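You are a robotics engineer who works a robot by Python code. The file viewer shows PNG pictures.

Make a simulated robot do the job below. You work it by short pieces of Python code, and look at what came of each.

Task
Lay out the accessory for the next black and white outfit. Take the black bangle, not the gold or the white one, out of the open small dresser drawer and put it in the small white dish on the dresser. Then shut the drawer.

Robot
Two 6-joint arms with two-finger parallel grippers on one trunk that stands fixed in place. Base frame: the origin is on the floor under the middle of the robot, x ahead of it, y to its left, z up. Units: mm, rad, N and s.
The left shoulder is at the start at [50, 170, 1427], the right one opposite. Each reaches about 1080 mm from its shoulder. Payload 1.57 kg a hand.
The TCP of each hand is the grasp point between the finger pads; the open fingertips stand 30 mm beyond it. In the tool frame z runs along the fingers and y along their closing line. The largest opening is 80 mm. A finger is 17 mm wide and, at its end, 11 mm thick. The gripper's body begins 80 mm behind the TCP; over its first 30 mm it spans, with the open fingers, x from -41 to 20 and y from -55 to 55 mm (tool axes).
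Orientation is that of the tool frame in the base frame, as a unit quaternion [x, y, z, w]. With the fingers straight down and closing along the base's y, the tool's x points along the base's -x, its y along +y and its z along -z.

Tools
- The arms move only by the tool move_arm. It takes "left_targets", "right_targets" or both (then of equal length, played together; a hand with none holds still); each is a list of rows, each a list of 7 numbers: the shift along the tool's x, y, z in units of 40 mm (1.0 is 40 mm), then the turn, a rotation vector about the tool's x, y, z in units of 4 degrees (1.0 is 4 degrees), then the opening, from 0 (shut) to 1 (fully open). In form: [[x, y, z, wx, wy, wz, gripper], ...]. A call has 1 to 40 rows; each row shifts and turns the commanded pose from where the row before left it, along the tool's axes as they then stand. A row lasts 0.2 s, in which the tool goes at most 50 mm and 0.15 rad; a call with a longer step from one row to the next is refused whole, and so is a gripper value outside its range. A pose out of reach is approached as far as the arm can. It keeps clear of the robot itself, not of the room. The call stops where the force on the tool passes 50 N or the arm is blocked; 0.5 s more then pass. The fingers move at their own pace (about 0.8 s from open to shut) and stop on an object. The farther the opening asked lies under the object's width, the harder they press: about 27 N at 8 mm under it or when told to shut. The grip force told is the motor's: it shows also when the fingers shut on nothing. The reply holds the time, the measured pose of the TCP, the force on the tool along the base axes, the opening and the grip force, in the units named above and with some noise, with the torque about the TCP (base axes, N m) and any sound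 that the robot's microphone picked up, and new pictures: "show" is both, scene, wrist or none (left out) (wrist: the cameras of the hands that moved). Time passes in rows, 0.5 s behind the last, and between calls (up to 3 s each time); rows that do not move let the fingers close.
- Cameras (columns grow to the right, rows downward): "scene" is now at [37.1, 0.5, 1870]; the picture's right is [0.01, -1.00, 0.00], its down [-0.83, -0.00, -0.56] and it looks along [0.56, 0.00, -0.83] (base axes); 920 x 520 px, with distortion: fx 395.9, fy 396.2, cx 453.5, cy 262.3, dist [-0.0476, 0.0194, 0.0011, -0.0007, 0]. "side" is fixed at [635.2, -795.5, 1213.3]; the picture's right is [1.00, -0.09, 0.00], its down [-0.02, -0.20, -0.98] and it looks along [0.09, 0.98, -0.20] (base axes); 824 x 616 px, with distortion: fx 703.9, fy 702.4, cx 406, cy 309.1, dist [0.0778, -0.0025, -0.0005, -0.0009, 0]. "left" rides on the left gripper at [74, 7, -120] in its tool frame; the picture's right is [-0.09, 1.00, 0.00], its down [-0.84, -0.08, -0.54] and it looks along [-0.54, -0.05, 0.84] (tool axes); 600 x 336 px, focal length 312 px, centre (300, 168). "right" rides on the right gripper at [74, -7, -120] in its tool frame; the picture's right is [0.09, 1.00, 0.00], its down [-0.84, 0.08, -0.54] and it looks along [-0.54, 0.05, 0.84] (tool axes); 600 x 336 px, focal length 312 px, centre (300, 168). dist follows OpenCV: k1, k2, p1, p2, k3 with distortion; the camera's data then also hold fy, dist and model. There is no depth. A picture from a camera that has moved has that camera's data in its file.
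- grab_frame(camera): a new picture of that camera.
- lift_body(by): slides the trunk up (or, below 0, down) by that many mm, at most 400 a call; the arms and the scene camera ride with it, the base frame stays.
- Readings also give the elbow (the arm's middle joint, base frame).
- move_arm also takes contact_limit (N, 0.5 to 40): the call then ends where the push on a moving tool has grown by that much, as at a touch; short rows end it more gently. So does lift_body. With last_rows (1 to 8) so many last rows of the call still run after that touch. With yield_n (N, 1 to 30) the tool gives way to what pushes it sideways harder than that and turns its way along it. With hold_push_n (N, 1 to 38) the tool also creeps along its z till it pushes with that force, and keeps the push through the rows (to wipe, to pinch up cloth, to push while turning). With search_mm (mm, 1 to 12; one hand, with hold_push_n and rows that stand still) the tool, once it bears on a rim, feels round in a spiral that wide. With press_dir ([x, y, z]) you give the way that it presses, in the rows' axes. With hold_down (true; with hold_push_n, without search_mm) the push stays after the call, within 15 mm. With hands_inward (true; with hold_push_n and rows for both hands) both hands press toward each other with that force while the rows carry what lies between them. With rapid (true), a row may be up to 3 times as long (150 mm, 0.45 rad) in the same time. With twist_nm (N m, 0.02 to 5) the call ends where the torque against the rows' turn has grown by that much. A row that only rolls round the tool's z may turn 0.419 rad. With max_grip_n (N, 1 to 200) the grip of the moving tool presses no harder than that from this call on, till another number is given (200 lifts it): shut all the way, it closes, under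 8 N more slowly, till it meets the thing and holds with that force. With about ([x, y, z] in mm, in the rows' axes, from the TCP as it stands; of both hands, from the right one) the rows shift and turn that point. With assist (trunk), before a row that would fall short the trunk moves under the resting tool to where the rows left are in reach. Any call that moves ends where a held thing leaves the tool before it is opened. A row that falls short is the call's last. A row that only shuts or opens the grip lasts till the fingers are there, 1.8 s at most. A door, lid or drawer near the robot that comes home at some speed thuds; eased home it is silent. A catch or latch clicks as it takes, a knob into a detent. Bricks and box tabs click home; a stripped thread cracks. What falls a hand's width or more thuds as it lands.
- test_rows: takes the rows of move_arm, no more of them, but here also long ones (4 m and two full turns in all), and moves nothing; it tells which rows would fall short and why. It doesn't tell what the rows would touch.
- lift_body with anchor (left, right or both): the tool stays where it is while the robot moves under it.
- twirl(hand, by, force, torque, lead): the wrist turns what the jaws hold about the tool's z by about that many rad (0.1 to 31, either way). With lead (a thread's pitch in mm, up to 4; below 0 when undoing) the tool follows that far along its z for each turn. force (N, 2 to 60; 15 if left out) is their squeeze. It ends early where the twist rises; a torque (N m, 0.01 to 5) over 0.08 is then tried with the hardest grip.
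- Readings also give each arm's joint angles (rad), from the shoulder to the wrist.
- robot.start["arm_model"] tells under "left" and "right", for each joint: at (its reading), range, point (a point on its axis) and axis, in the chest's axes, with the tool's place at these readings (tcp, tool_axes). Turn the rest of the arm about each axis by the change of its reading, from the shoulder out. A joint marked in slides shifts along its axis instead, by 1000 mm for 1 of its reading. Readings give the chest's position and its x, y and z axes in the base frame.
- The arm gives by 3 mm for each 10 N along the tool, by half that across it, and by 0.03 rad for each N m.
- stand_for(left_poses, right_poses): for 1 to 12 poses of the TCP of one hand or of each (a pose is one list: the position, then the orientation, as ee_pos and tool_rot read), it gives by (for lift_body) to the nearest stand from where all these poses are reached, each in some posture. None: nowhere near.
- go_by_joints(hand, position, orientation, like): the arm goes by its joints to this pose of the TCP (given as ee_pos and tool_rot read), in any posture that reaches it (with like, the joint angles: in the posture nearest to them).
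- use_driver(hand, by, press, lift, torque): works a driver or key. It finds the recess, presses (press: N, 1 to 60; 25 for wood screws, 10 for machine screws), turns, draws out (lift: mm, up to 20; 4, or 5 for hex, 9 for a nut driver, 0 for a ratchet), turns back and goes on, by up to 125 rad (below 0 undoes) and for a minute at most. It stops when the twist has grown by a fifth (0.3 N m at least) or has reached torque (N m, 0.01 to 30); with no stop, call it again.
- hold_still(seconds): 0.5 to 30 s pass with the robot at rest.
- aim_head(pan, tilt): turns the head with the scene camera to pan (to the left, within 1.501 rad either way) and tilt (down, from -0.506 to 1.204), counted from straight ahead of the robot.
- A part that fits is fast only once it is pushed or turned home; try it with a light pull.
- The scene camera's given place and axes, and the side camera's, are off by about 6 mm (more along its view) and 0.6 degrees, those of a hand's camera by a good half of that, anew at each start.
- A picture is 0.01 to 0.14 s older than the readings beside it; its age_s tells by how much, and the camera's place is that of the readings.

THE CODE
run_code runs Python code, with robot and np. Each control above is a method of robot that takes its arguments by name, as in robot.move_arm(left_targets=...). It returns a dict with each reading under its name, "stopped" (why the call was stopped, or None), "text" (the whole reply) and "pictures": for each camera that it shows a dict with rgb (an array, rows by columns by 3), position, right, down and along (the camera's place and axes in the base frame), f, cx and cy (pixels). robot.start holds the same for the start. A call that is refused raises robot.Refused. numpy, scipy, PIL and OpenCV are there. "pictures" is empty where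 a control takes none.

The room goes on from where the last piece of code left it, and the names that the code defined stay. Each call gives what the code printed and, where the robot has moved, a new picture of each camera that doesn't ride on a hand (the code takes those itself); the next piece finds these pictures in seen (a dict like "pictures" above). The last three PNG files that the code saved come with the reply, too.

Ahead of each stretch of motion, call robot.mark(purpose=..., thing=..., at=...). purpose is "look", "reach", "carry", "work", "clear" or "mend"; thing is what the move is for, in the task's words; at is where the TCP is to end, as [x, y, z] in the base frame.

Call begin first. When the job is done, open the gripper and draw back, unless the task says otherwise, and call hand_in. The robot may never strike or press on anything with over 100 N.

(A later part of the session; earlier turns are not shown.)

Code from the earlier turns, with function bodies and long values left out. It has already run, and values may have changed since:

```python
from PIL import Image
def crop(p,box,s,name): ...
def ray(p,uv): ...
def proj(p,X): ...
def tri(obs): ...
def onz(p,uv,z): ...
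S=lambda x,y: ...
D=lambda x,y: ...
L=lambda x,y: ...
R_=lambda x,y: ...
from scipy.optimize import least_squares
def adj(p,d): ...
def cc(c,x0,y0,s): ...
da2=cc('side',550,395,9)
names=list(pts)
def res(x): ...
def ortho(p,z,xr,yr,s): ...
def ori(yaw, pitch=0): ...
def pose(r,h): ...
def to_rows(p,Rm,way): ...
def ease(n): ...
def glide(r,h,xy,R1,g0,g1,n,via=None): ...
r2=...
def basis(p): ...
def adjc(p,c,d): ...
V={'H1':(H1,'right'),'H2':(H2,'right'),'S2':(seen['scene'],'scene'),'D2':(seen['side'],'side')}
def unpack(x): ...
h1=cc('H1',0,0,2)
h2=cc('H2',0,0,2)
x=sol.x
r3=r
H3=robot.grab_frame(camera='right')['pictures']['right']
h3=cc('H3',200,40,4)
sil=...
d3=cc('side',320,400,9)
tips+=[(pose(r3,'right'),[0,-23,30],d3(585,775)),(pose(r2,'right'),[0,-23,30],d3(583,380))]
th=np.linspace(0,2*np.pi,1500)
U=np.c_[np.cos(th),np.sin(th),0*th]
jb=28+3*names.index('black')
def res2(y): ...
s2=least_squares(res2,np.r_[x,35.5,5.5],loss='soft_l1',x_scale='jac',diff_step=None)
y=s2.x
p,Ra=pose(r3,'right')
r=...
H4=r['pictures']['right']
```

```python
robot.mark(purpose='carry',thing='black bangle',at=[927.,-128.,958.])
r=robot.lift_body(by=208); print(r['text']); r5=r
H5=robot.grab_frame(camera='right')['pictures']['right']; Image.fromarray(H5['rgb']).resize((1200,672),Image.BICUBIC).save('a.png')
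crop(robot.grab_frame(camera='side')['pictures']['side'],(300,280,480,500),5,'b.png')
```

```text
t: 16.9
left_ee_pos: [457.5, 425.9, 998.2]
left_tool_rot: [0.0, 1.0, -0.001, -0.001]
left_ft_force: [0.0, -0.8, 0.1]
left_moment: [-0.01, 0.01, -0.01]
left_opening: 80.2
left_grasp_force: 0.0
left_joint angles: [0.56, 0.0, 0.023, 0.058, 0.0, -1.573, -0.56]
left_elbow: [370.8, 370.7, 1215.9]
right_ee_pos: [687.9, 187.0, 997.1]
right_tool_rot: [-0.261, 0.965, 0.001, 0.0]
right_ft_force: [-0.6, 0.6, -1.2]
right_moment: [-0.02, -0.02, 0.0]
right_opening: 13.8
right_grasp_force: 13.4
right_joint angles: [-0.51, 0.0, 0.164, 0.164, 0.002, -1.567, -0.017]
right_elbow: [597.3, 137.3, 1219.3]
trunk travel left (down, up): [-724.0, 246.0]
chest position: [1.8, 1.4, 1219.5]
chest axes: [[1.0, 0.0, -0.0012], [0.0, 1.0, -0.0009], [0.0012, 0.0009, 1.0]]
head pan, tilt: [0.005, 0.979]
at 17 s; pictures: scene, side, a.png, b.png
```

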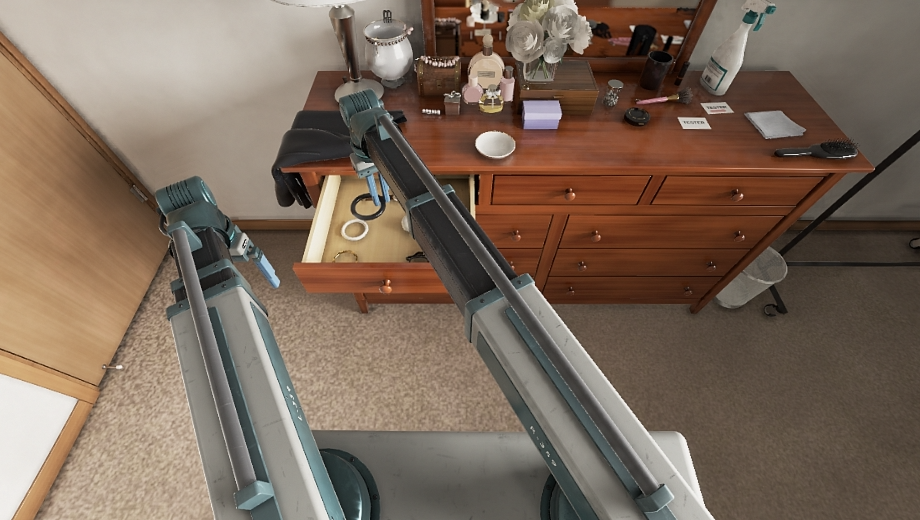

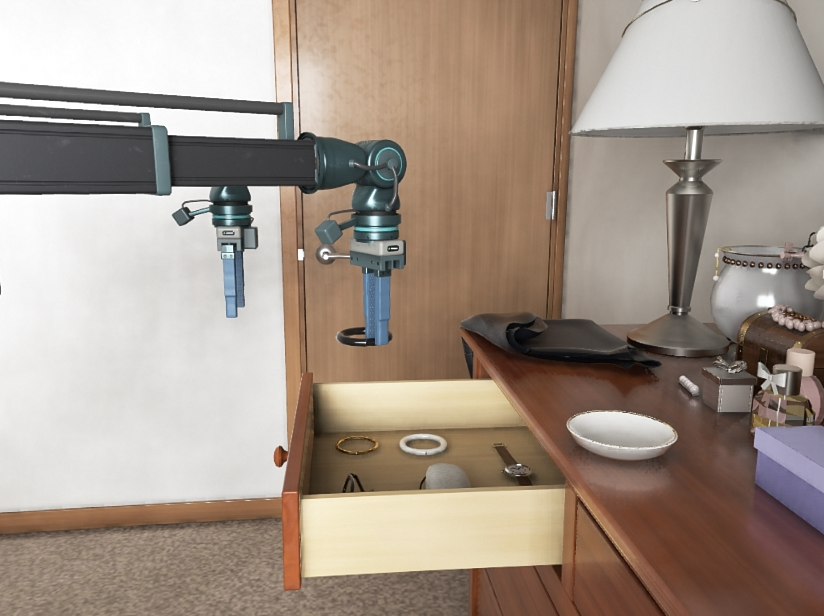

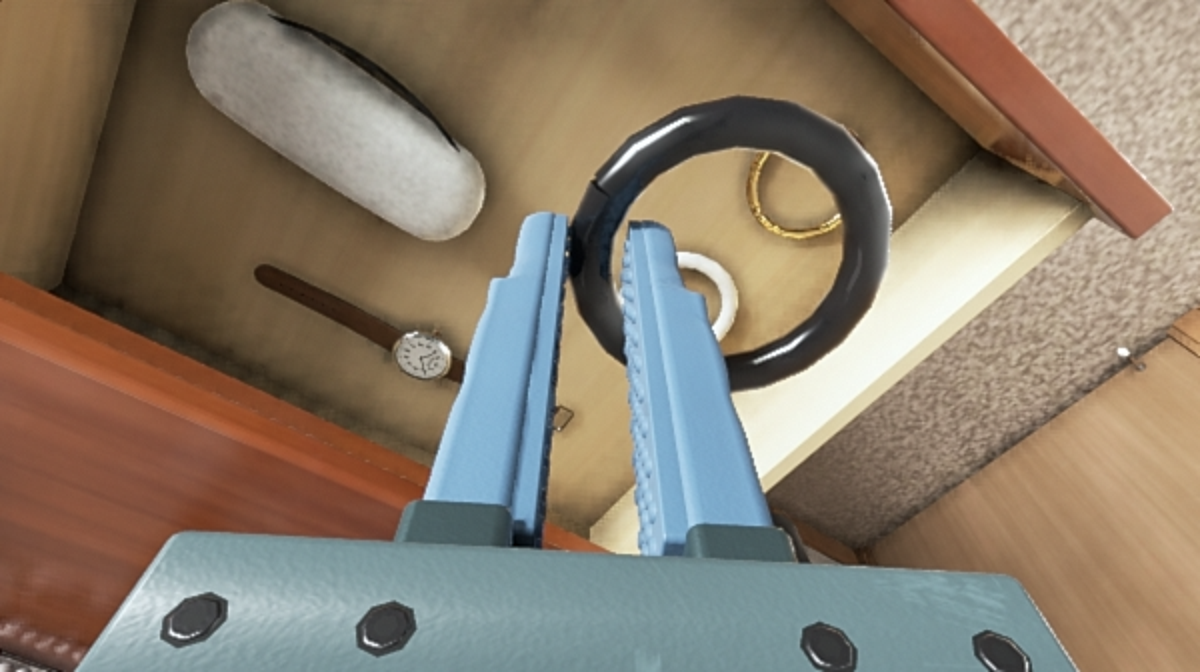

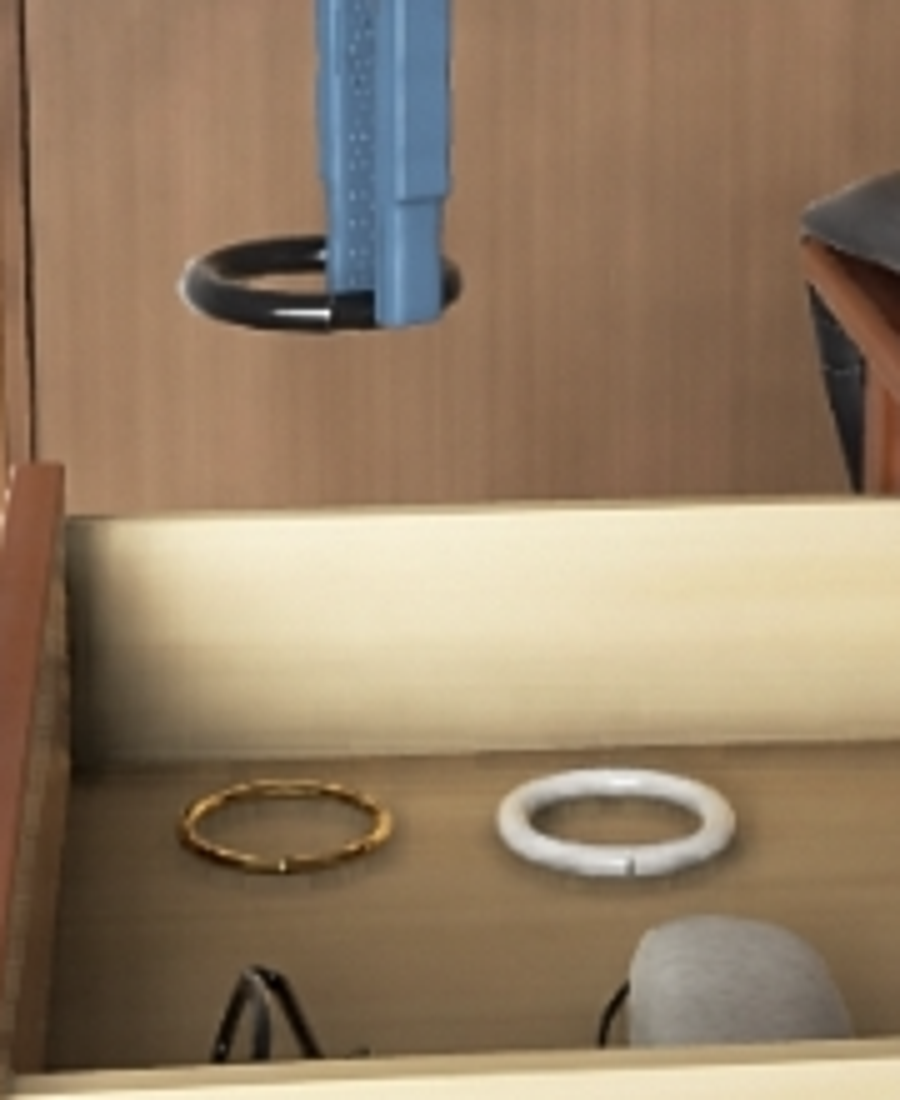

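```python
rr=glide(r5,'right',[930.5,-127.5],ori(0),0,0,15)
t=robot.test_rows(right_targets=rr); print(t['text'])
if 'every row' in t['text']:
    r=robot.move_arm(right_targets=rr,show='wrist'); print(r['text']); r6=r
    g=robot.grab_frame(camera='right'); H6=g['pictures']['right']; Image.fromarray(H6['rgb']).resize((1200,672),Image.BICUBIC).save('a.png')
    D6=robot.grab_frame(camera='side')['pictures']['side']; crop(D6,(540,340,720,480),6,'b.png')
    print(H6['position'],r['pictures']['right']['position'])
```

```text
right hand would fall short: row 15 (row 15: joint 2, 3 at its end (1 is at the shoulder); short by 7.0 mm and 0.0 rad; no clear posture reaches the last pose from here; with assist the robot looks for a place from which the rows are in reach)
at 17 s; pictures: scene, side
```

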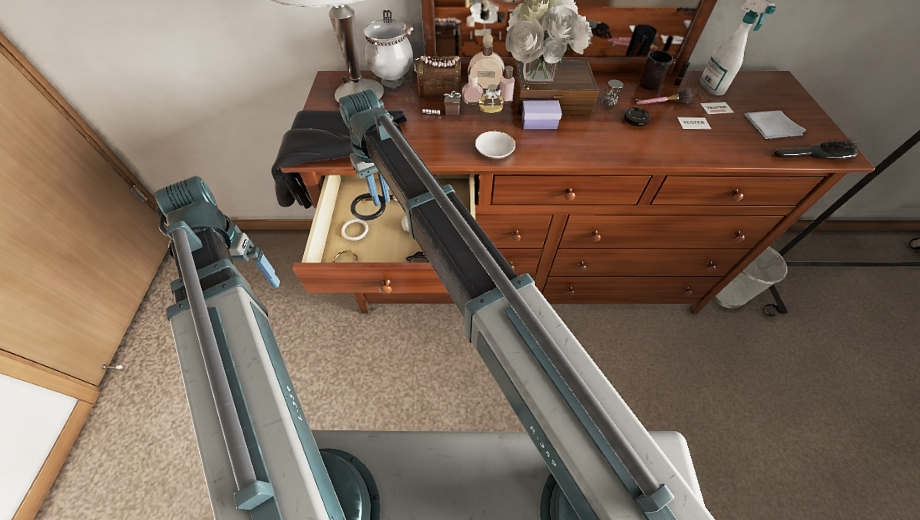

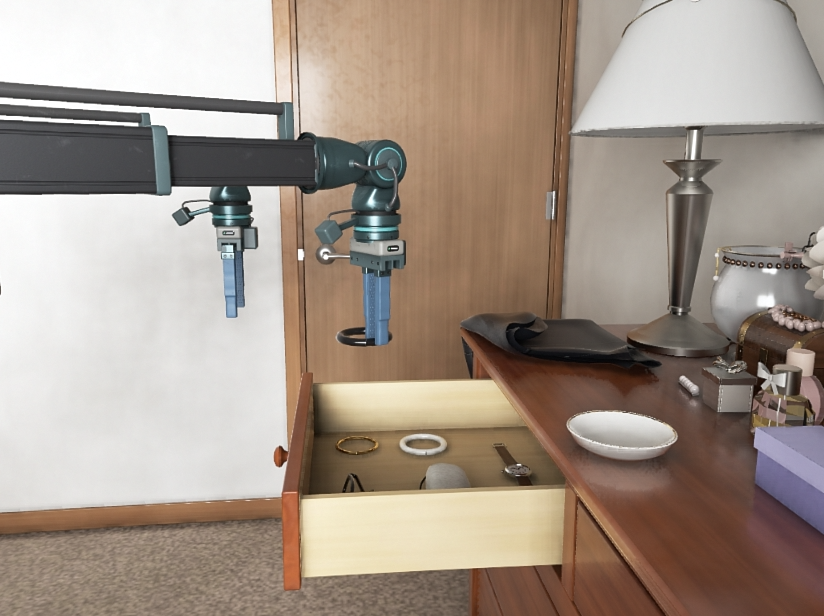

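```python
dish=np.array([931.4,-98.]); Rd=ori(-30)
tp=dish-Rd.apply([-1,29.5,0])[:2]; print(tp)
rr=glide(r5,'right',tp,Rd,0,0,15)
t=robot.test_rows(right_targets=rr); print(t['text'])
if 'every row' in t['text']:
    robot.mark(purpose='carry',thing='black bangle',at=[float(tp[0]),float(tp[1]),958.])
    r=robot.move_arm(right_targets=rr,show='wrist'); print(r['text']); r6=r
    g=robot.grab_frame(camera='right'); H6=g['pictures']['right']; Image.fromarray(H6['rgb']).resize((1200,672),Image.BICUBIC).save('a.png')
    D6=robot.grab_frame(camera='side')['pictures']['side']; crop(D6,(540,340,720,480),6,'b.png')
    print(H6['position'],r['pictures']['right']['position'])
```

```text
[ 915.784 -123.048]
every row is in reach
t: 20.4
left_ee_pos: [457.3, 425.4, 998.3]
left_tool_rot: [0.0, 1.0, 0.0, -0.001]
left_ft_force: [0.7, 0.0, -0.5]
left_moment: [0.0, 0.03, 0.01]
left_opening: 80.2
left_grasp_force: 0.0
left_joint angles: [0.562, 0.0, 0.023, 0.058, 0.0, -1.571, -0.562]
left_elbow: [370.8, 370.7, 1215.9]
right_ee_pos: [913.7, -123.6, 996.4]
right_tool_rot: [0.26, 0.966, -0.001, 0.0]
right_ft_force: [0.1, 1.0, 0.3]
right_moment: [-0.04, 0.02, -0.01]
right_opening: 13.7
right_grasp_force: 13.4
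right_joint angles: [-0.052, 0.0, 0.232, 0.232, 0.0, -1.569, 0.578]
right_elbow: [813.0, -132.1, 1217.6]
right joints allow a turn about the tool's z of: [2.269, -3.491]
trunk travel left (down, up): [-724.0, 246.0]
chest position: [2.6, -0.1, 1218.8]
chest axes: [[1.0, 0.0, -0.0015], [0.0, 1.0, -0.0004], [0.0015, 0.0004, 1.0]]
head pan, tilt: [0.005, 0.979]
[ 846.3  -92.7 1117.4] [ 846.3  -92.7 1117.4]
at 20 s; pictures: scene, side, a.png, b.png
```

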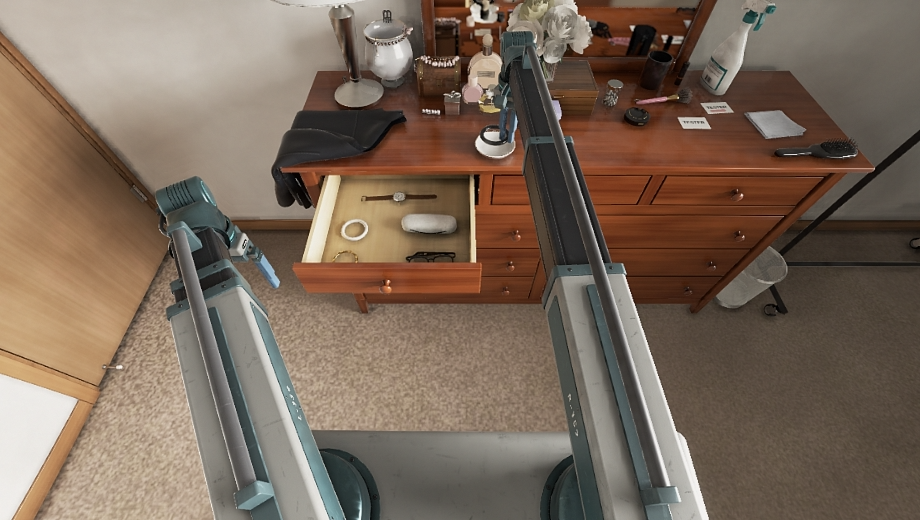

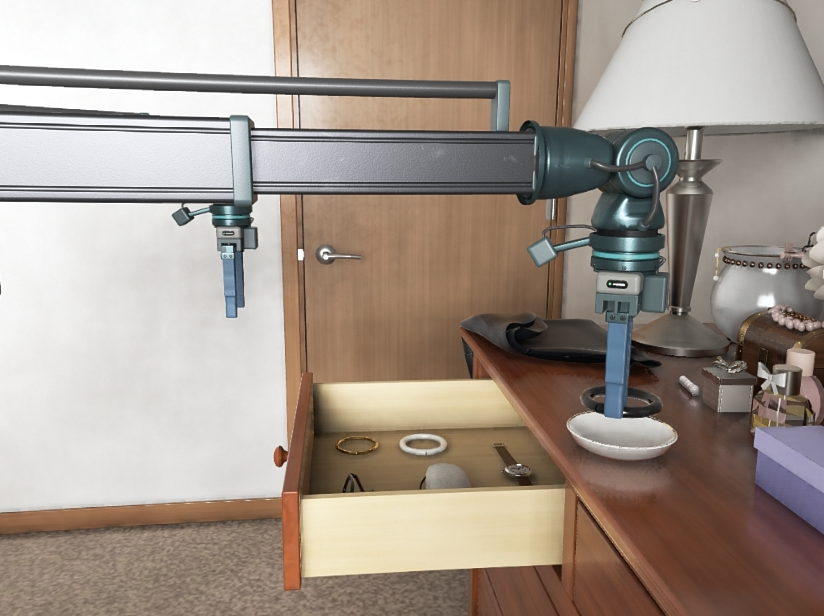

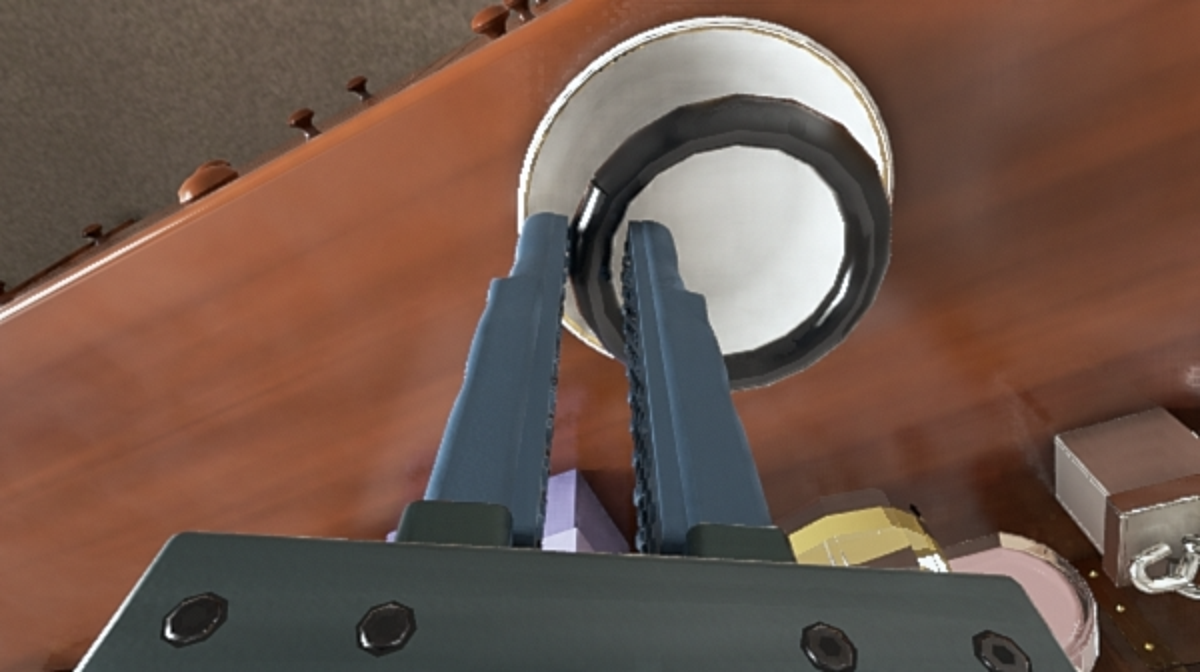

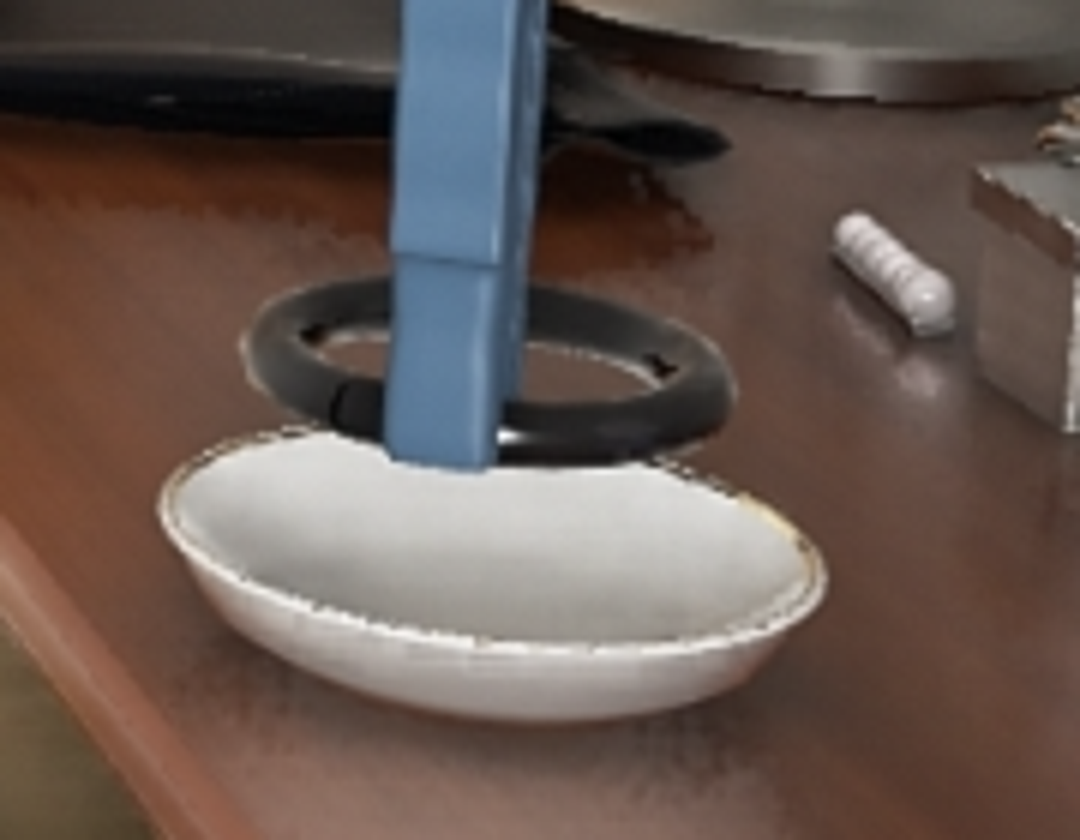

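```python
V['H6']=(H6,'right'); V['D6']=(D6,'side'); C=unpack(y)
rp=[(517,205),(545,112),(620,43),(715,16),(810,38),(875,105),(894,175),(565,327),(608,356)]
def circ(cam,uvs,z):
    Q=np.array([onz(cam,(u/2-.5,v/2-.5),z) for u,v in uvs])[:,:2]
    s=least_squares(lambda c:np.linalg.norm(Q-c[:2],axis=1)-c[2],[*Q.mean(0),50]); return s.x,np.abs(s.fun).max()
p,Ra=pose(r6,'right')
for z in (935,938,941):
    c,e=circ(C['H6'],rp,z); print(z,c,e,Ra.inv().apply(np.r_[c[:2],z]-p))
c,e=circ(C['H6'],[(568,255),(593,177),(660,120),(740,94),(840,125),(890,205),(870,295),(800,372),(740,390),(600,340)],p[2]-26)
print('ring',c,e,Ra.inv().apply(np.r_[c[:2],p[2]-26]-p))
print(proj(C['D6'],p+Ra.apply([0,-15,30])),(540+438/6-.5,340+466/6-.5))
```

```text
935 [934.123 -96.038  56.911] 0.3092633870977082 [-3.797 34.208 61.336]
938 [932.775 -96.003  55.948] 0.2576312040737818 [-2.616 33.556 58.337]
941 [931.422 -95.929  55.007] 0.2452955678286841 [-1.41  32.935 55.337]
ring [931.363 -93.471  40.856] 1.2188129750592012 [-0.14  34.975 25.933]
[[612.864 416.695]] (612.5, 417.1666666666667)
at 20 s; pictures: none, as the robot has not moved
```

```python
so=[da2(190,345),da2(215,397),da2(245,440),da2(320,490),da2(400,527),da2(560,578),da2(720,590),da2(900,572),da2(1025,525),da2(1060,490),da2(1085,465)]
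for z in range(912,940,2):
    print(z,round(min(np.linalg.norm(onz(C['side'],uv,z)[:2]-y[24:26]) for c,uv in so),1))
print('box foot',tri([(C['side'],(755,481)),(C['right'],(240+85/8-.5,130+962/8-.5))]))
print('gift foot',tri([(C['H6'],(1055/2-.5,437/2-.5)),(C['side'],(717.5,411.5))]))
```

```text
912 22.4
914 26.7
916 31.3
918 35.9
920 40.3
922 43.7
924 46.6
926 48.0
928 49.2
930 50.7
932 51.8
934 53.1
936 54.9
938 57.1
box foot (array([1025.1, -186.6,  916.4]), [1.4, 1.4])
gift foot (array([1095.4,    4.4,  917.1]), [0.7, 0.7])
at 20 s; pictures: none, as the robot has not moved
```

```python
robot.mark(purpose='carry',thing='black bangle',at=[917.7,-120.7,958.])
r=robot.move_arm(right_targets=[[-2/40,4.5/40,0,0,0,0,0]]); print(r['right_ee_pos'],r['stopped'])
r=robot.lift_body(by=958-r['right_ee_pos'][2],contact_limit=2.5); print(r['text']); r7=r
H7=robot.grab_frame(camera='right')['pictures']['right']; crop(H7,(220,0,520,240),4,'a.png')
D7=robot.grab_frame(camera='side')['pictures']['side']; crop(D7,(540,340,720,480),6,'b.png')
```

```text
[918.0, -120.6, 997.3] None
t: 23.8
left_ee_pos: [458.3, 426.1, 963.5]
left_tool_rot: [0.0, 1.0, 0.0, -0.001]
left_ft_force: [-0.8, -0.5, -0.3]
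left_moment: [0.01, 0.01, 0.0]
left_opening: 80.2
left_grasp_force: 0.1
left_joint angles: [0.562, 0.0, 0.023, 0.058, 0.0, -1.571, -0.562]
left_elbow: [371.1, 369.5, 1186.8]
right_ee_pos: [917.7, -121.4, 964.5]
right_tool_rot: [0.26, 0.966, -0.001, 0.0]
right_ft_force: [0.9, 0.2, 0.2]
right_moment: [0.0, 0.01, -0.04]
right_opening: 13.6
right_grasp_force: 13.7
right_joint angles: [-0.056, 0.0, 0.234, 0.234, 0.0, -1.569, 0.581]
right_elbow: [816.4, -131.4, 1185.0]
trunk travel left (down, up): [-691.0, 279.0]
chest position: [1.6, 0.5, 1185.0]
chest axes: [[1.0, 0.0, -0.0015], [0.0, 1.0, -0.0004], [0.0015, 0.0004, 1.0]]
head pan, tilt: [0.005, 0.979]
stopped: the force on the tool changed by as much as was asked; the commanded pose is now the measured one
at 24 s; pictures: scene, side, a.png, b.png
```

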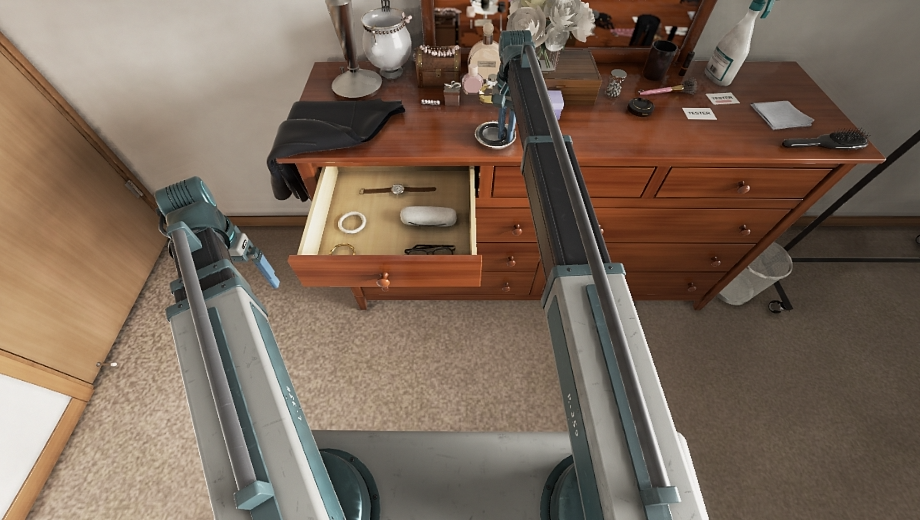

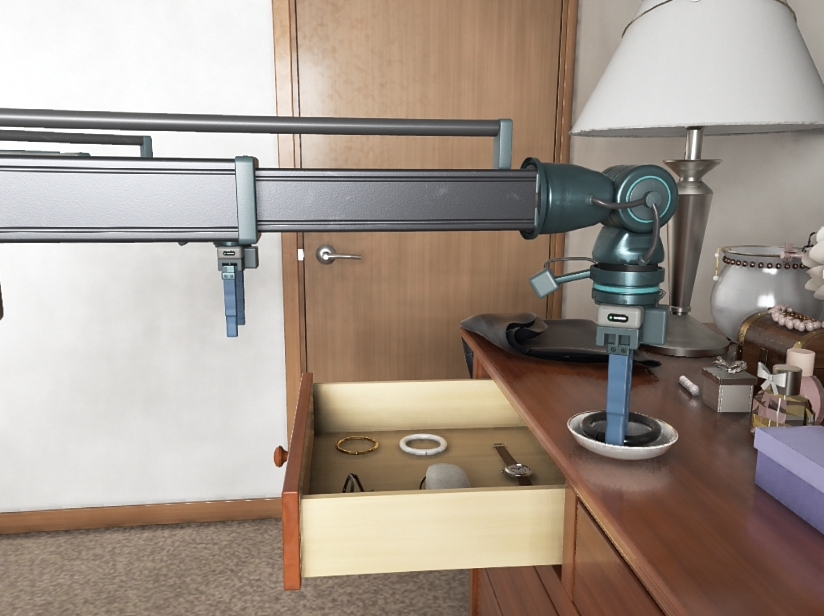

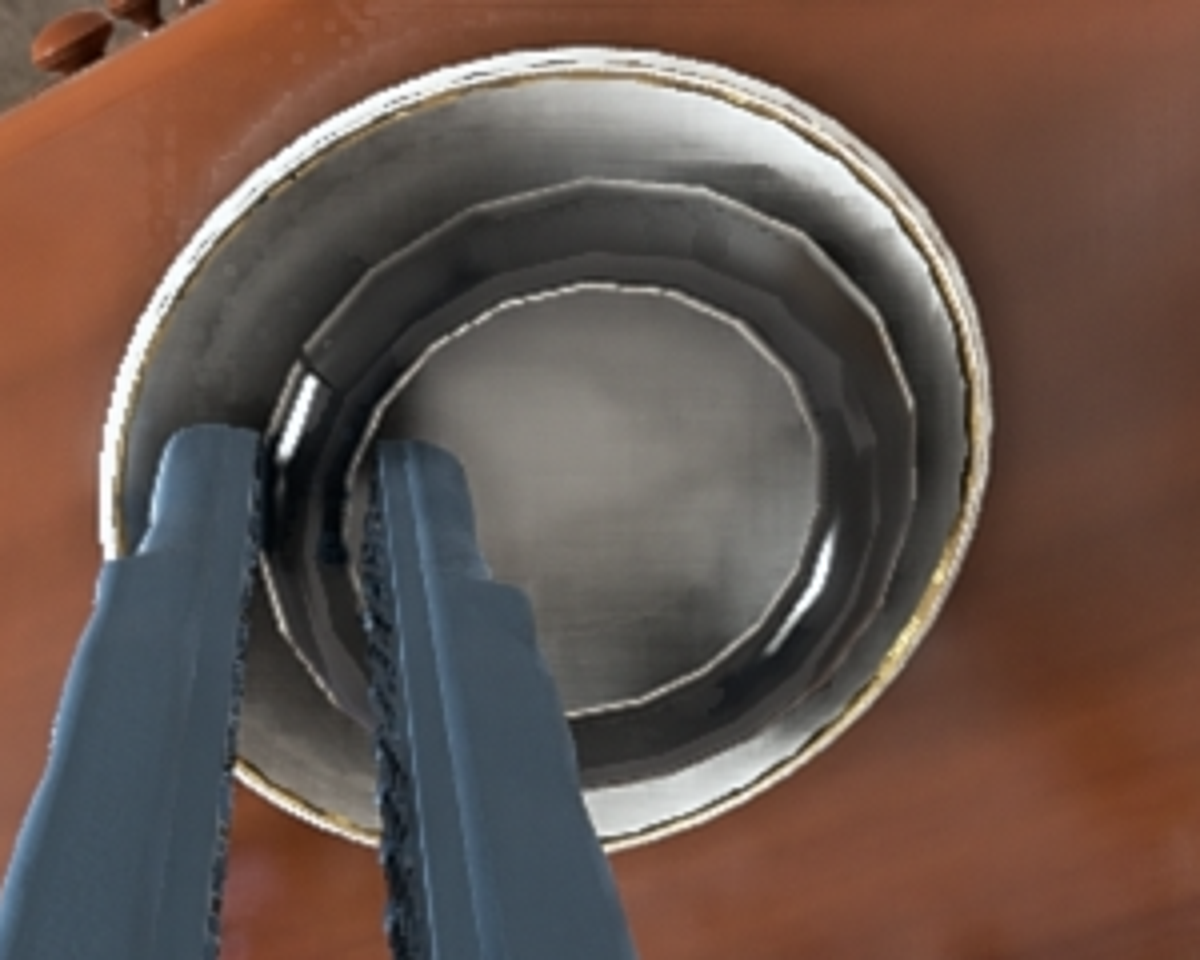

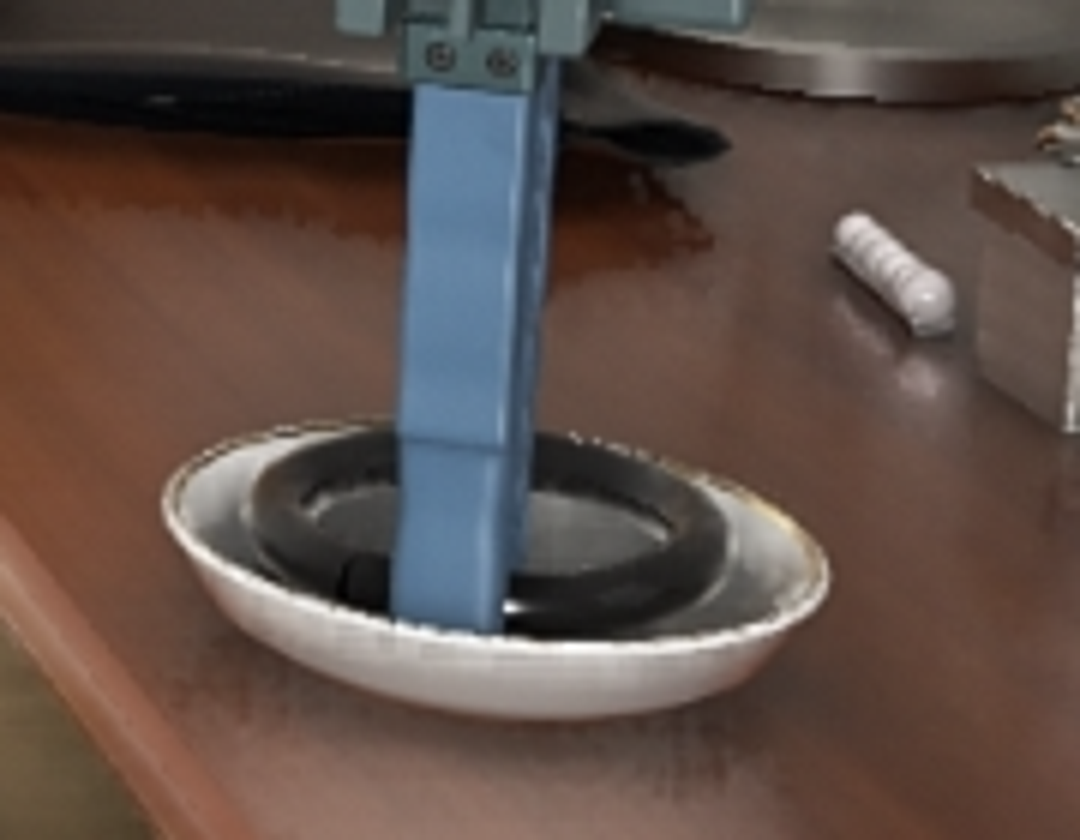

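```python
robot.mark(purpose='clear',thing='black bangle',at=[918.,-121.,995.])
r=robot.move_arm(right_targets=[[0,0,0,0,0,0,0.24],[0,0,0,0,0,0,0.24]],show='wrist'); print(r['right_ee_pos'],r['right_opening'],r['right_ft_force'],r['stopped'],[l for l in r['text'].split('\n') if 'sound' in l or 'heard' in l])
crop(r['pictures']['right'],(220,0,520,240),3,'a.png')
r=robot.lift_body(by=30); print(r['text']); r8=r
H8=robot.grab_frame(camera='right')['pictures']['right']; crop(H8,(220,0,520,240),4,'b.png')
D8=robot.grab_frame(camera='side')['pictures']['side']; crop(D8,(540,340,720,480),6,'c.png')
```

```text
[917.5, -121.5, 964.5] 19.7 [-0.3, 0.0, -1.1] None []
t: 25.9
left_ee_pos: [457.6, 425.9, 994.4]
left_tool_rot: [0.0, 1.0, 0.0, -0.001]
left_ft_force: [-0.3, -0.2, 0.9]
left_moment: [-0.03, 0.02, -0.03]
left_opening: 80.2
left_grasp_force: 0.0
left_joint angles: [0.562, 0.0, 0.023, 0.058, 0.0, -1.571, -0.562]
left_elbow: [370.5, 369.6, 1215.4]
right_ee_pos: [917.8, -120.8, 993.8]
right_tool_rot: [0.26, 0.966, -0.002, -0.001]
right_ft_force: [0.4, 0.2, 0.0]
right_moment: [0.03, 0.01, 0.0]
right_opening: 19.7
right_grasp_force: 0.2
right_joint angles: [-0.056, 0.0, 0.234, 0.234, 0.0, -1.569, 0.581]
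right_elbow: [815.9, -127.0, 1217.6]
trunk travel left (down, up): [-721.0, 249.0]
chest position: [2.7, 1.8, 1214.8]
chest axes: [[1.0, 0.0, -0.0016], [0.0, 1.0, -0.0005], [0.0016, 0.0005, 1.0]]
head pan, tilt: [0.005, 0.979]
at 26 s; pictures: scene, side, a.png, b.png, c.png
```

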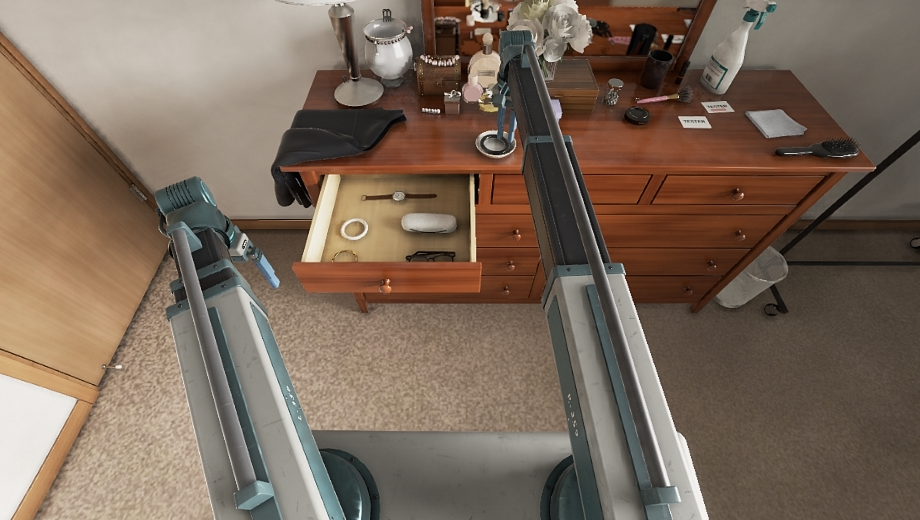

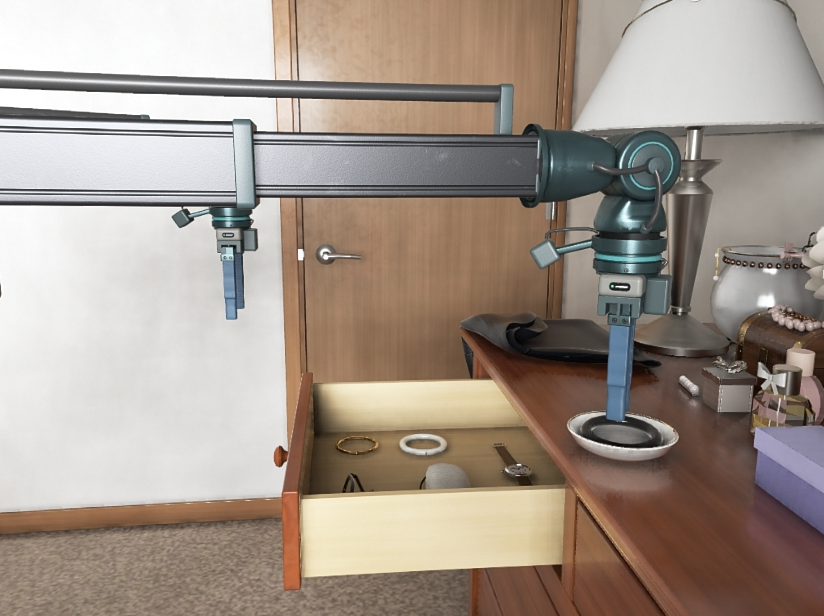

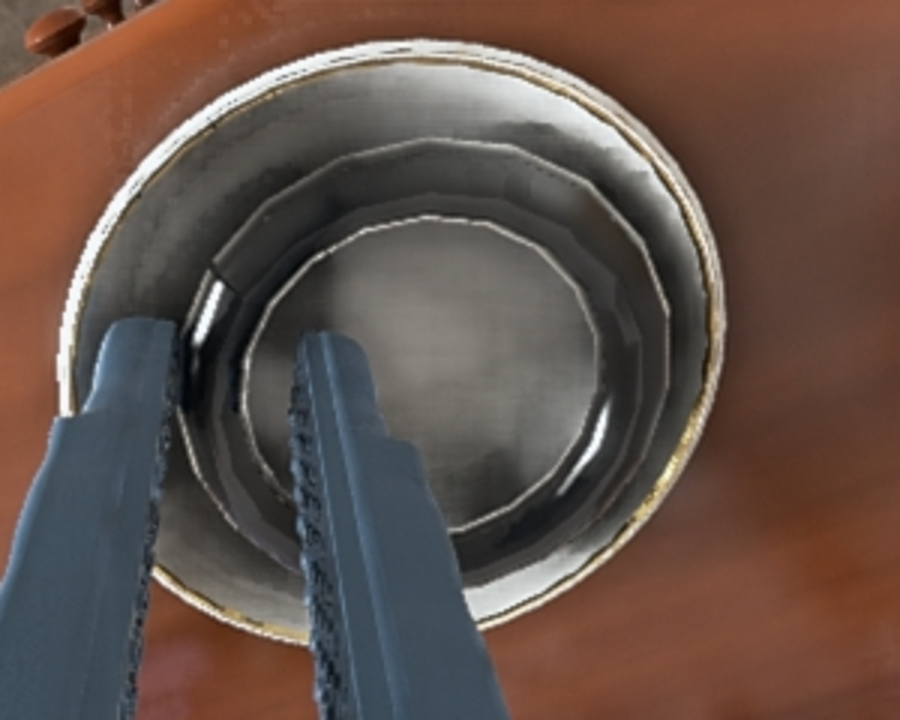

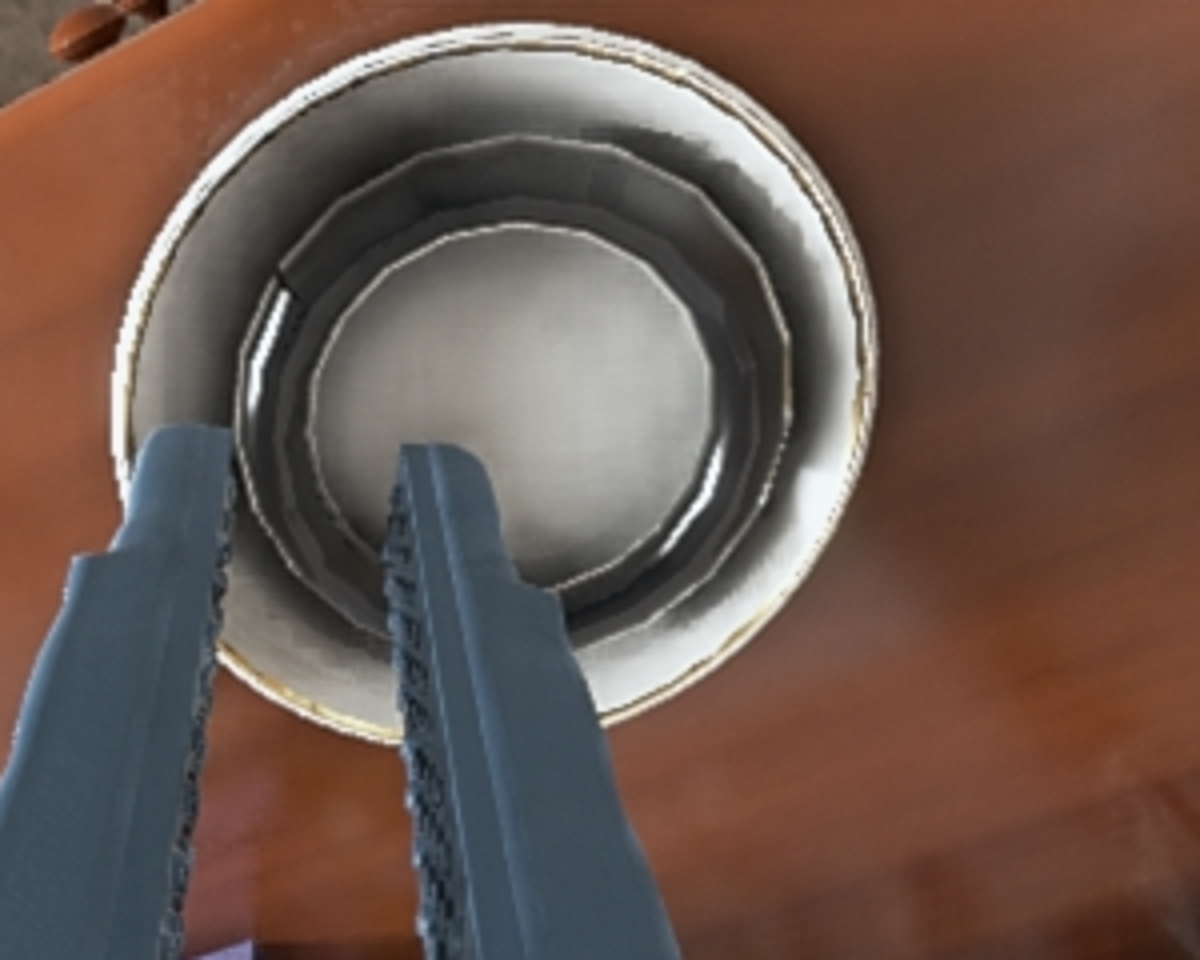

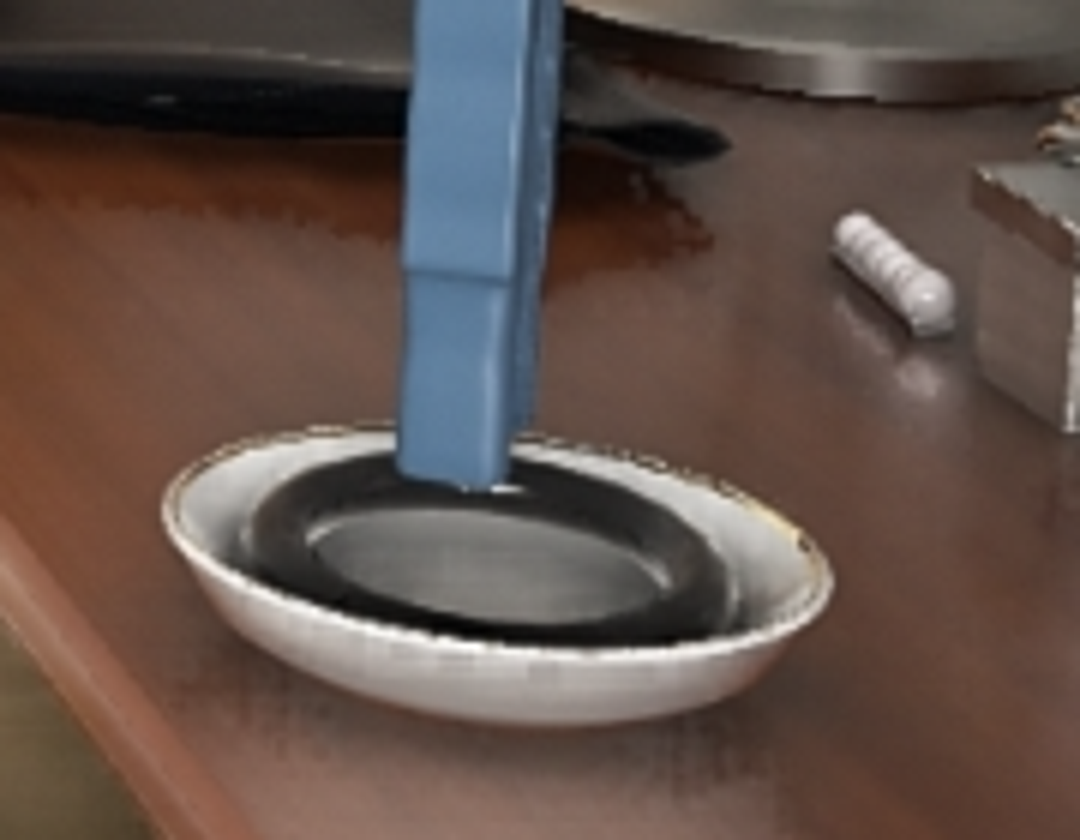

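```python
Rp=ori(0,35)
rr=glide(r8,'right',[492,186],Rp,.24,.12,19)
t=robot.test_rows(right_targets=rr); print(t['text'], max(np.linalg.norm(q[:3])*40 for q in rr))
if 'every row' in t['text']:
    robot.mark(purpose='reach',thing='drawer',at=[492.,186.,822.])
    r=robot.move_arm(right_targets=rr,show='wrist'); print(r['text']); r9=r; H9=r['pictures']['right']
    Image.fromarray(H9['rgb']).resize((1200,672),Image.BICUBIC).save('a.png')
    if r['stopped'] is None and np.linalg.norm(pose(r,'right')[0][:2]-[492,186])<6:
        r=robot.lift_body(by=822-r['right_ee_pos'][2]); print(r['text']); r10=r
        H10=robot.grab_frame(camera='right')['pictures']['right']; Image.fromarray(H10['rgb']).resize((1200,672),Image.BICUBIC).save('b.png')
        crop(robot.grab_frame(camera='side')['pictures']['side'],(190,380,340,500),7,'c.png')
```

```text
every row is in reach 41.301393609137655
t: 30.2
left_ee_pos: [457.0, 426.3, 994.6]
left_tool_rot: [0.0, 1.0, 0.0, -0.001]
left_ft_force: [-0.3, 0.9, 0.7]
left_moment: [0.01, 0.01, 0.03]
left_opening: 80.2
left_grasp_force: 0.0
left_joint angles: [0.562, 0.0, 0.023, 0.058, 0.0, -1.573, -0.562]
left_elbow: [371.1, 374.3, 1216.3]
right_ee_pos: [492.0, 185.8, 1035.2]
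right_tool_rot: [-0.001, 0.953, 0.0, 0.303]
right_ft_force: [-0.6, -0.8, 0.0]
right_moment: [0.02, -0.01, -0.01]
right_opening: 10.6
right_grasp_force: 0.1
right_joint angles: [-0.846, 0.0, 0.037, 0.037, -0.485, -1.175, 0.942]
right_elbow: [296.9, 109.9, 1216.9]
right joints allow a turn about the tool's z of: [0.0, 0.0]
trunk travel left (down, up): [-721.0, 249.0]
chest position: [-0.5, 0.3, 1216.2]
chest axes: [[1.0, 0.0, -0.0007], [0.0, 1.0, -0.0009], [0.0007, 0.0009, 1.0]]
head pan, tilt: [0.005, 0.979]
t: 33.2
left_ee_pos: [456.4, 426.0, 781.7]
left_tool_rot: [0.0, 1.0, -0.001, -0.001]
left_ft_force: [0.2, -0.1, 0.3]
left_moment: [-0.05, -0.01, 0.01]
left_opening: 80.2
left_grasp_force: 0.0
left_joint angles: [0.562, 0.0, 0.023, 0.058, 0.0, -1.573, -0.562]
left_elbow: [372.6, 373.0, 1003.5]
right_ee_pos: [491.3, 185.4, 821.9]
right_tool_rot: [0.0, 0.953, 0.0, 0.303]
right_ft_force: [-1.3, -0.3, -0.4]
right_moment: [0.0, 0.04, 0.01]
right_opening: 10.6
right_grasp_force: 0.1
right_joint angles: [-0.846, 0.0, 0.037, 0.037, -0.485, -1.176, 0.946]
right_elbow: [292.9, 112.5, 1003.2]
trunk travel left (down, up): [-508.0, 462.0]
chest position: [1.2, 1.1, 1001.7]
chest axes: [[1.0, 0.0, -0.0007], [0.0, 1.0, -0.0009], [0.0007, 0.0009, 1.0]]
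head pan, tilt: [0.005, 0.979]
at 33 s; pictures: scene, side, a.png, b.png, c.png
```

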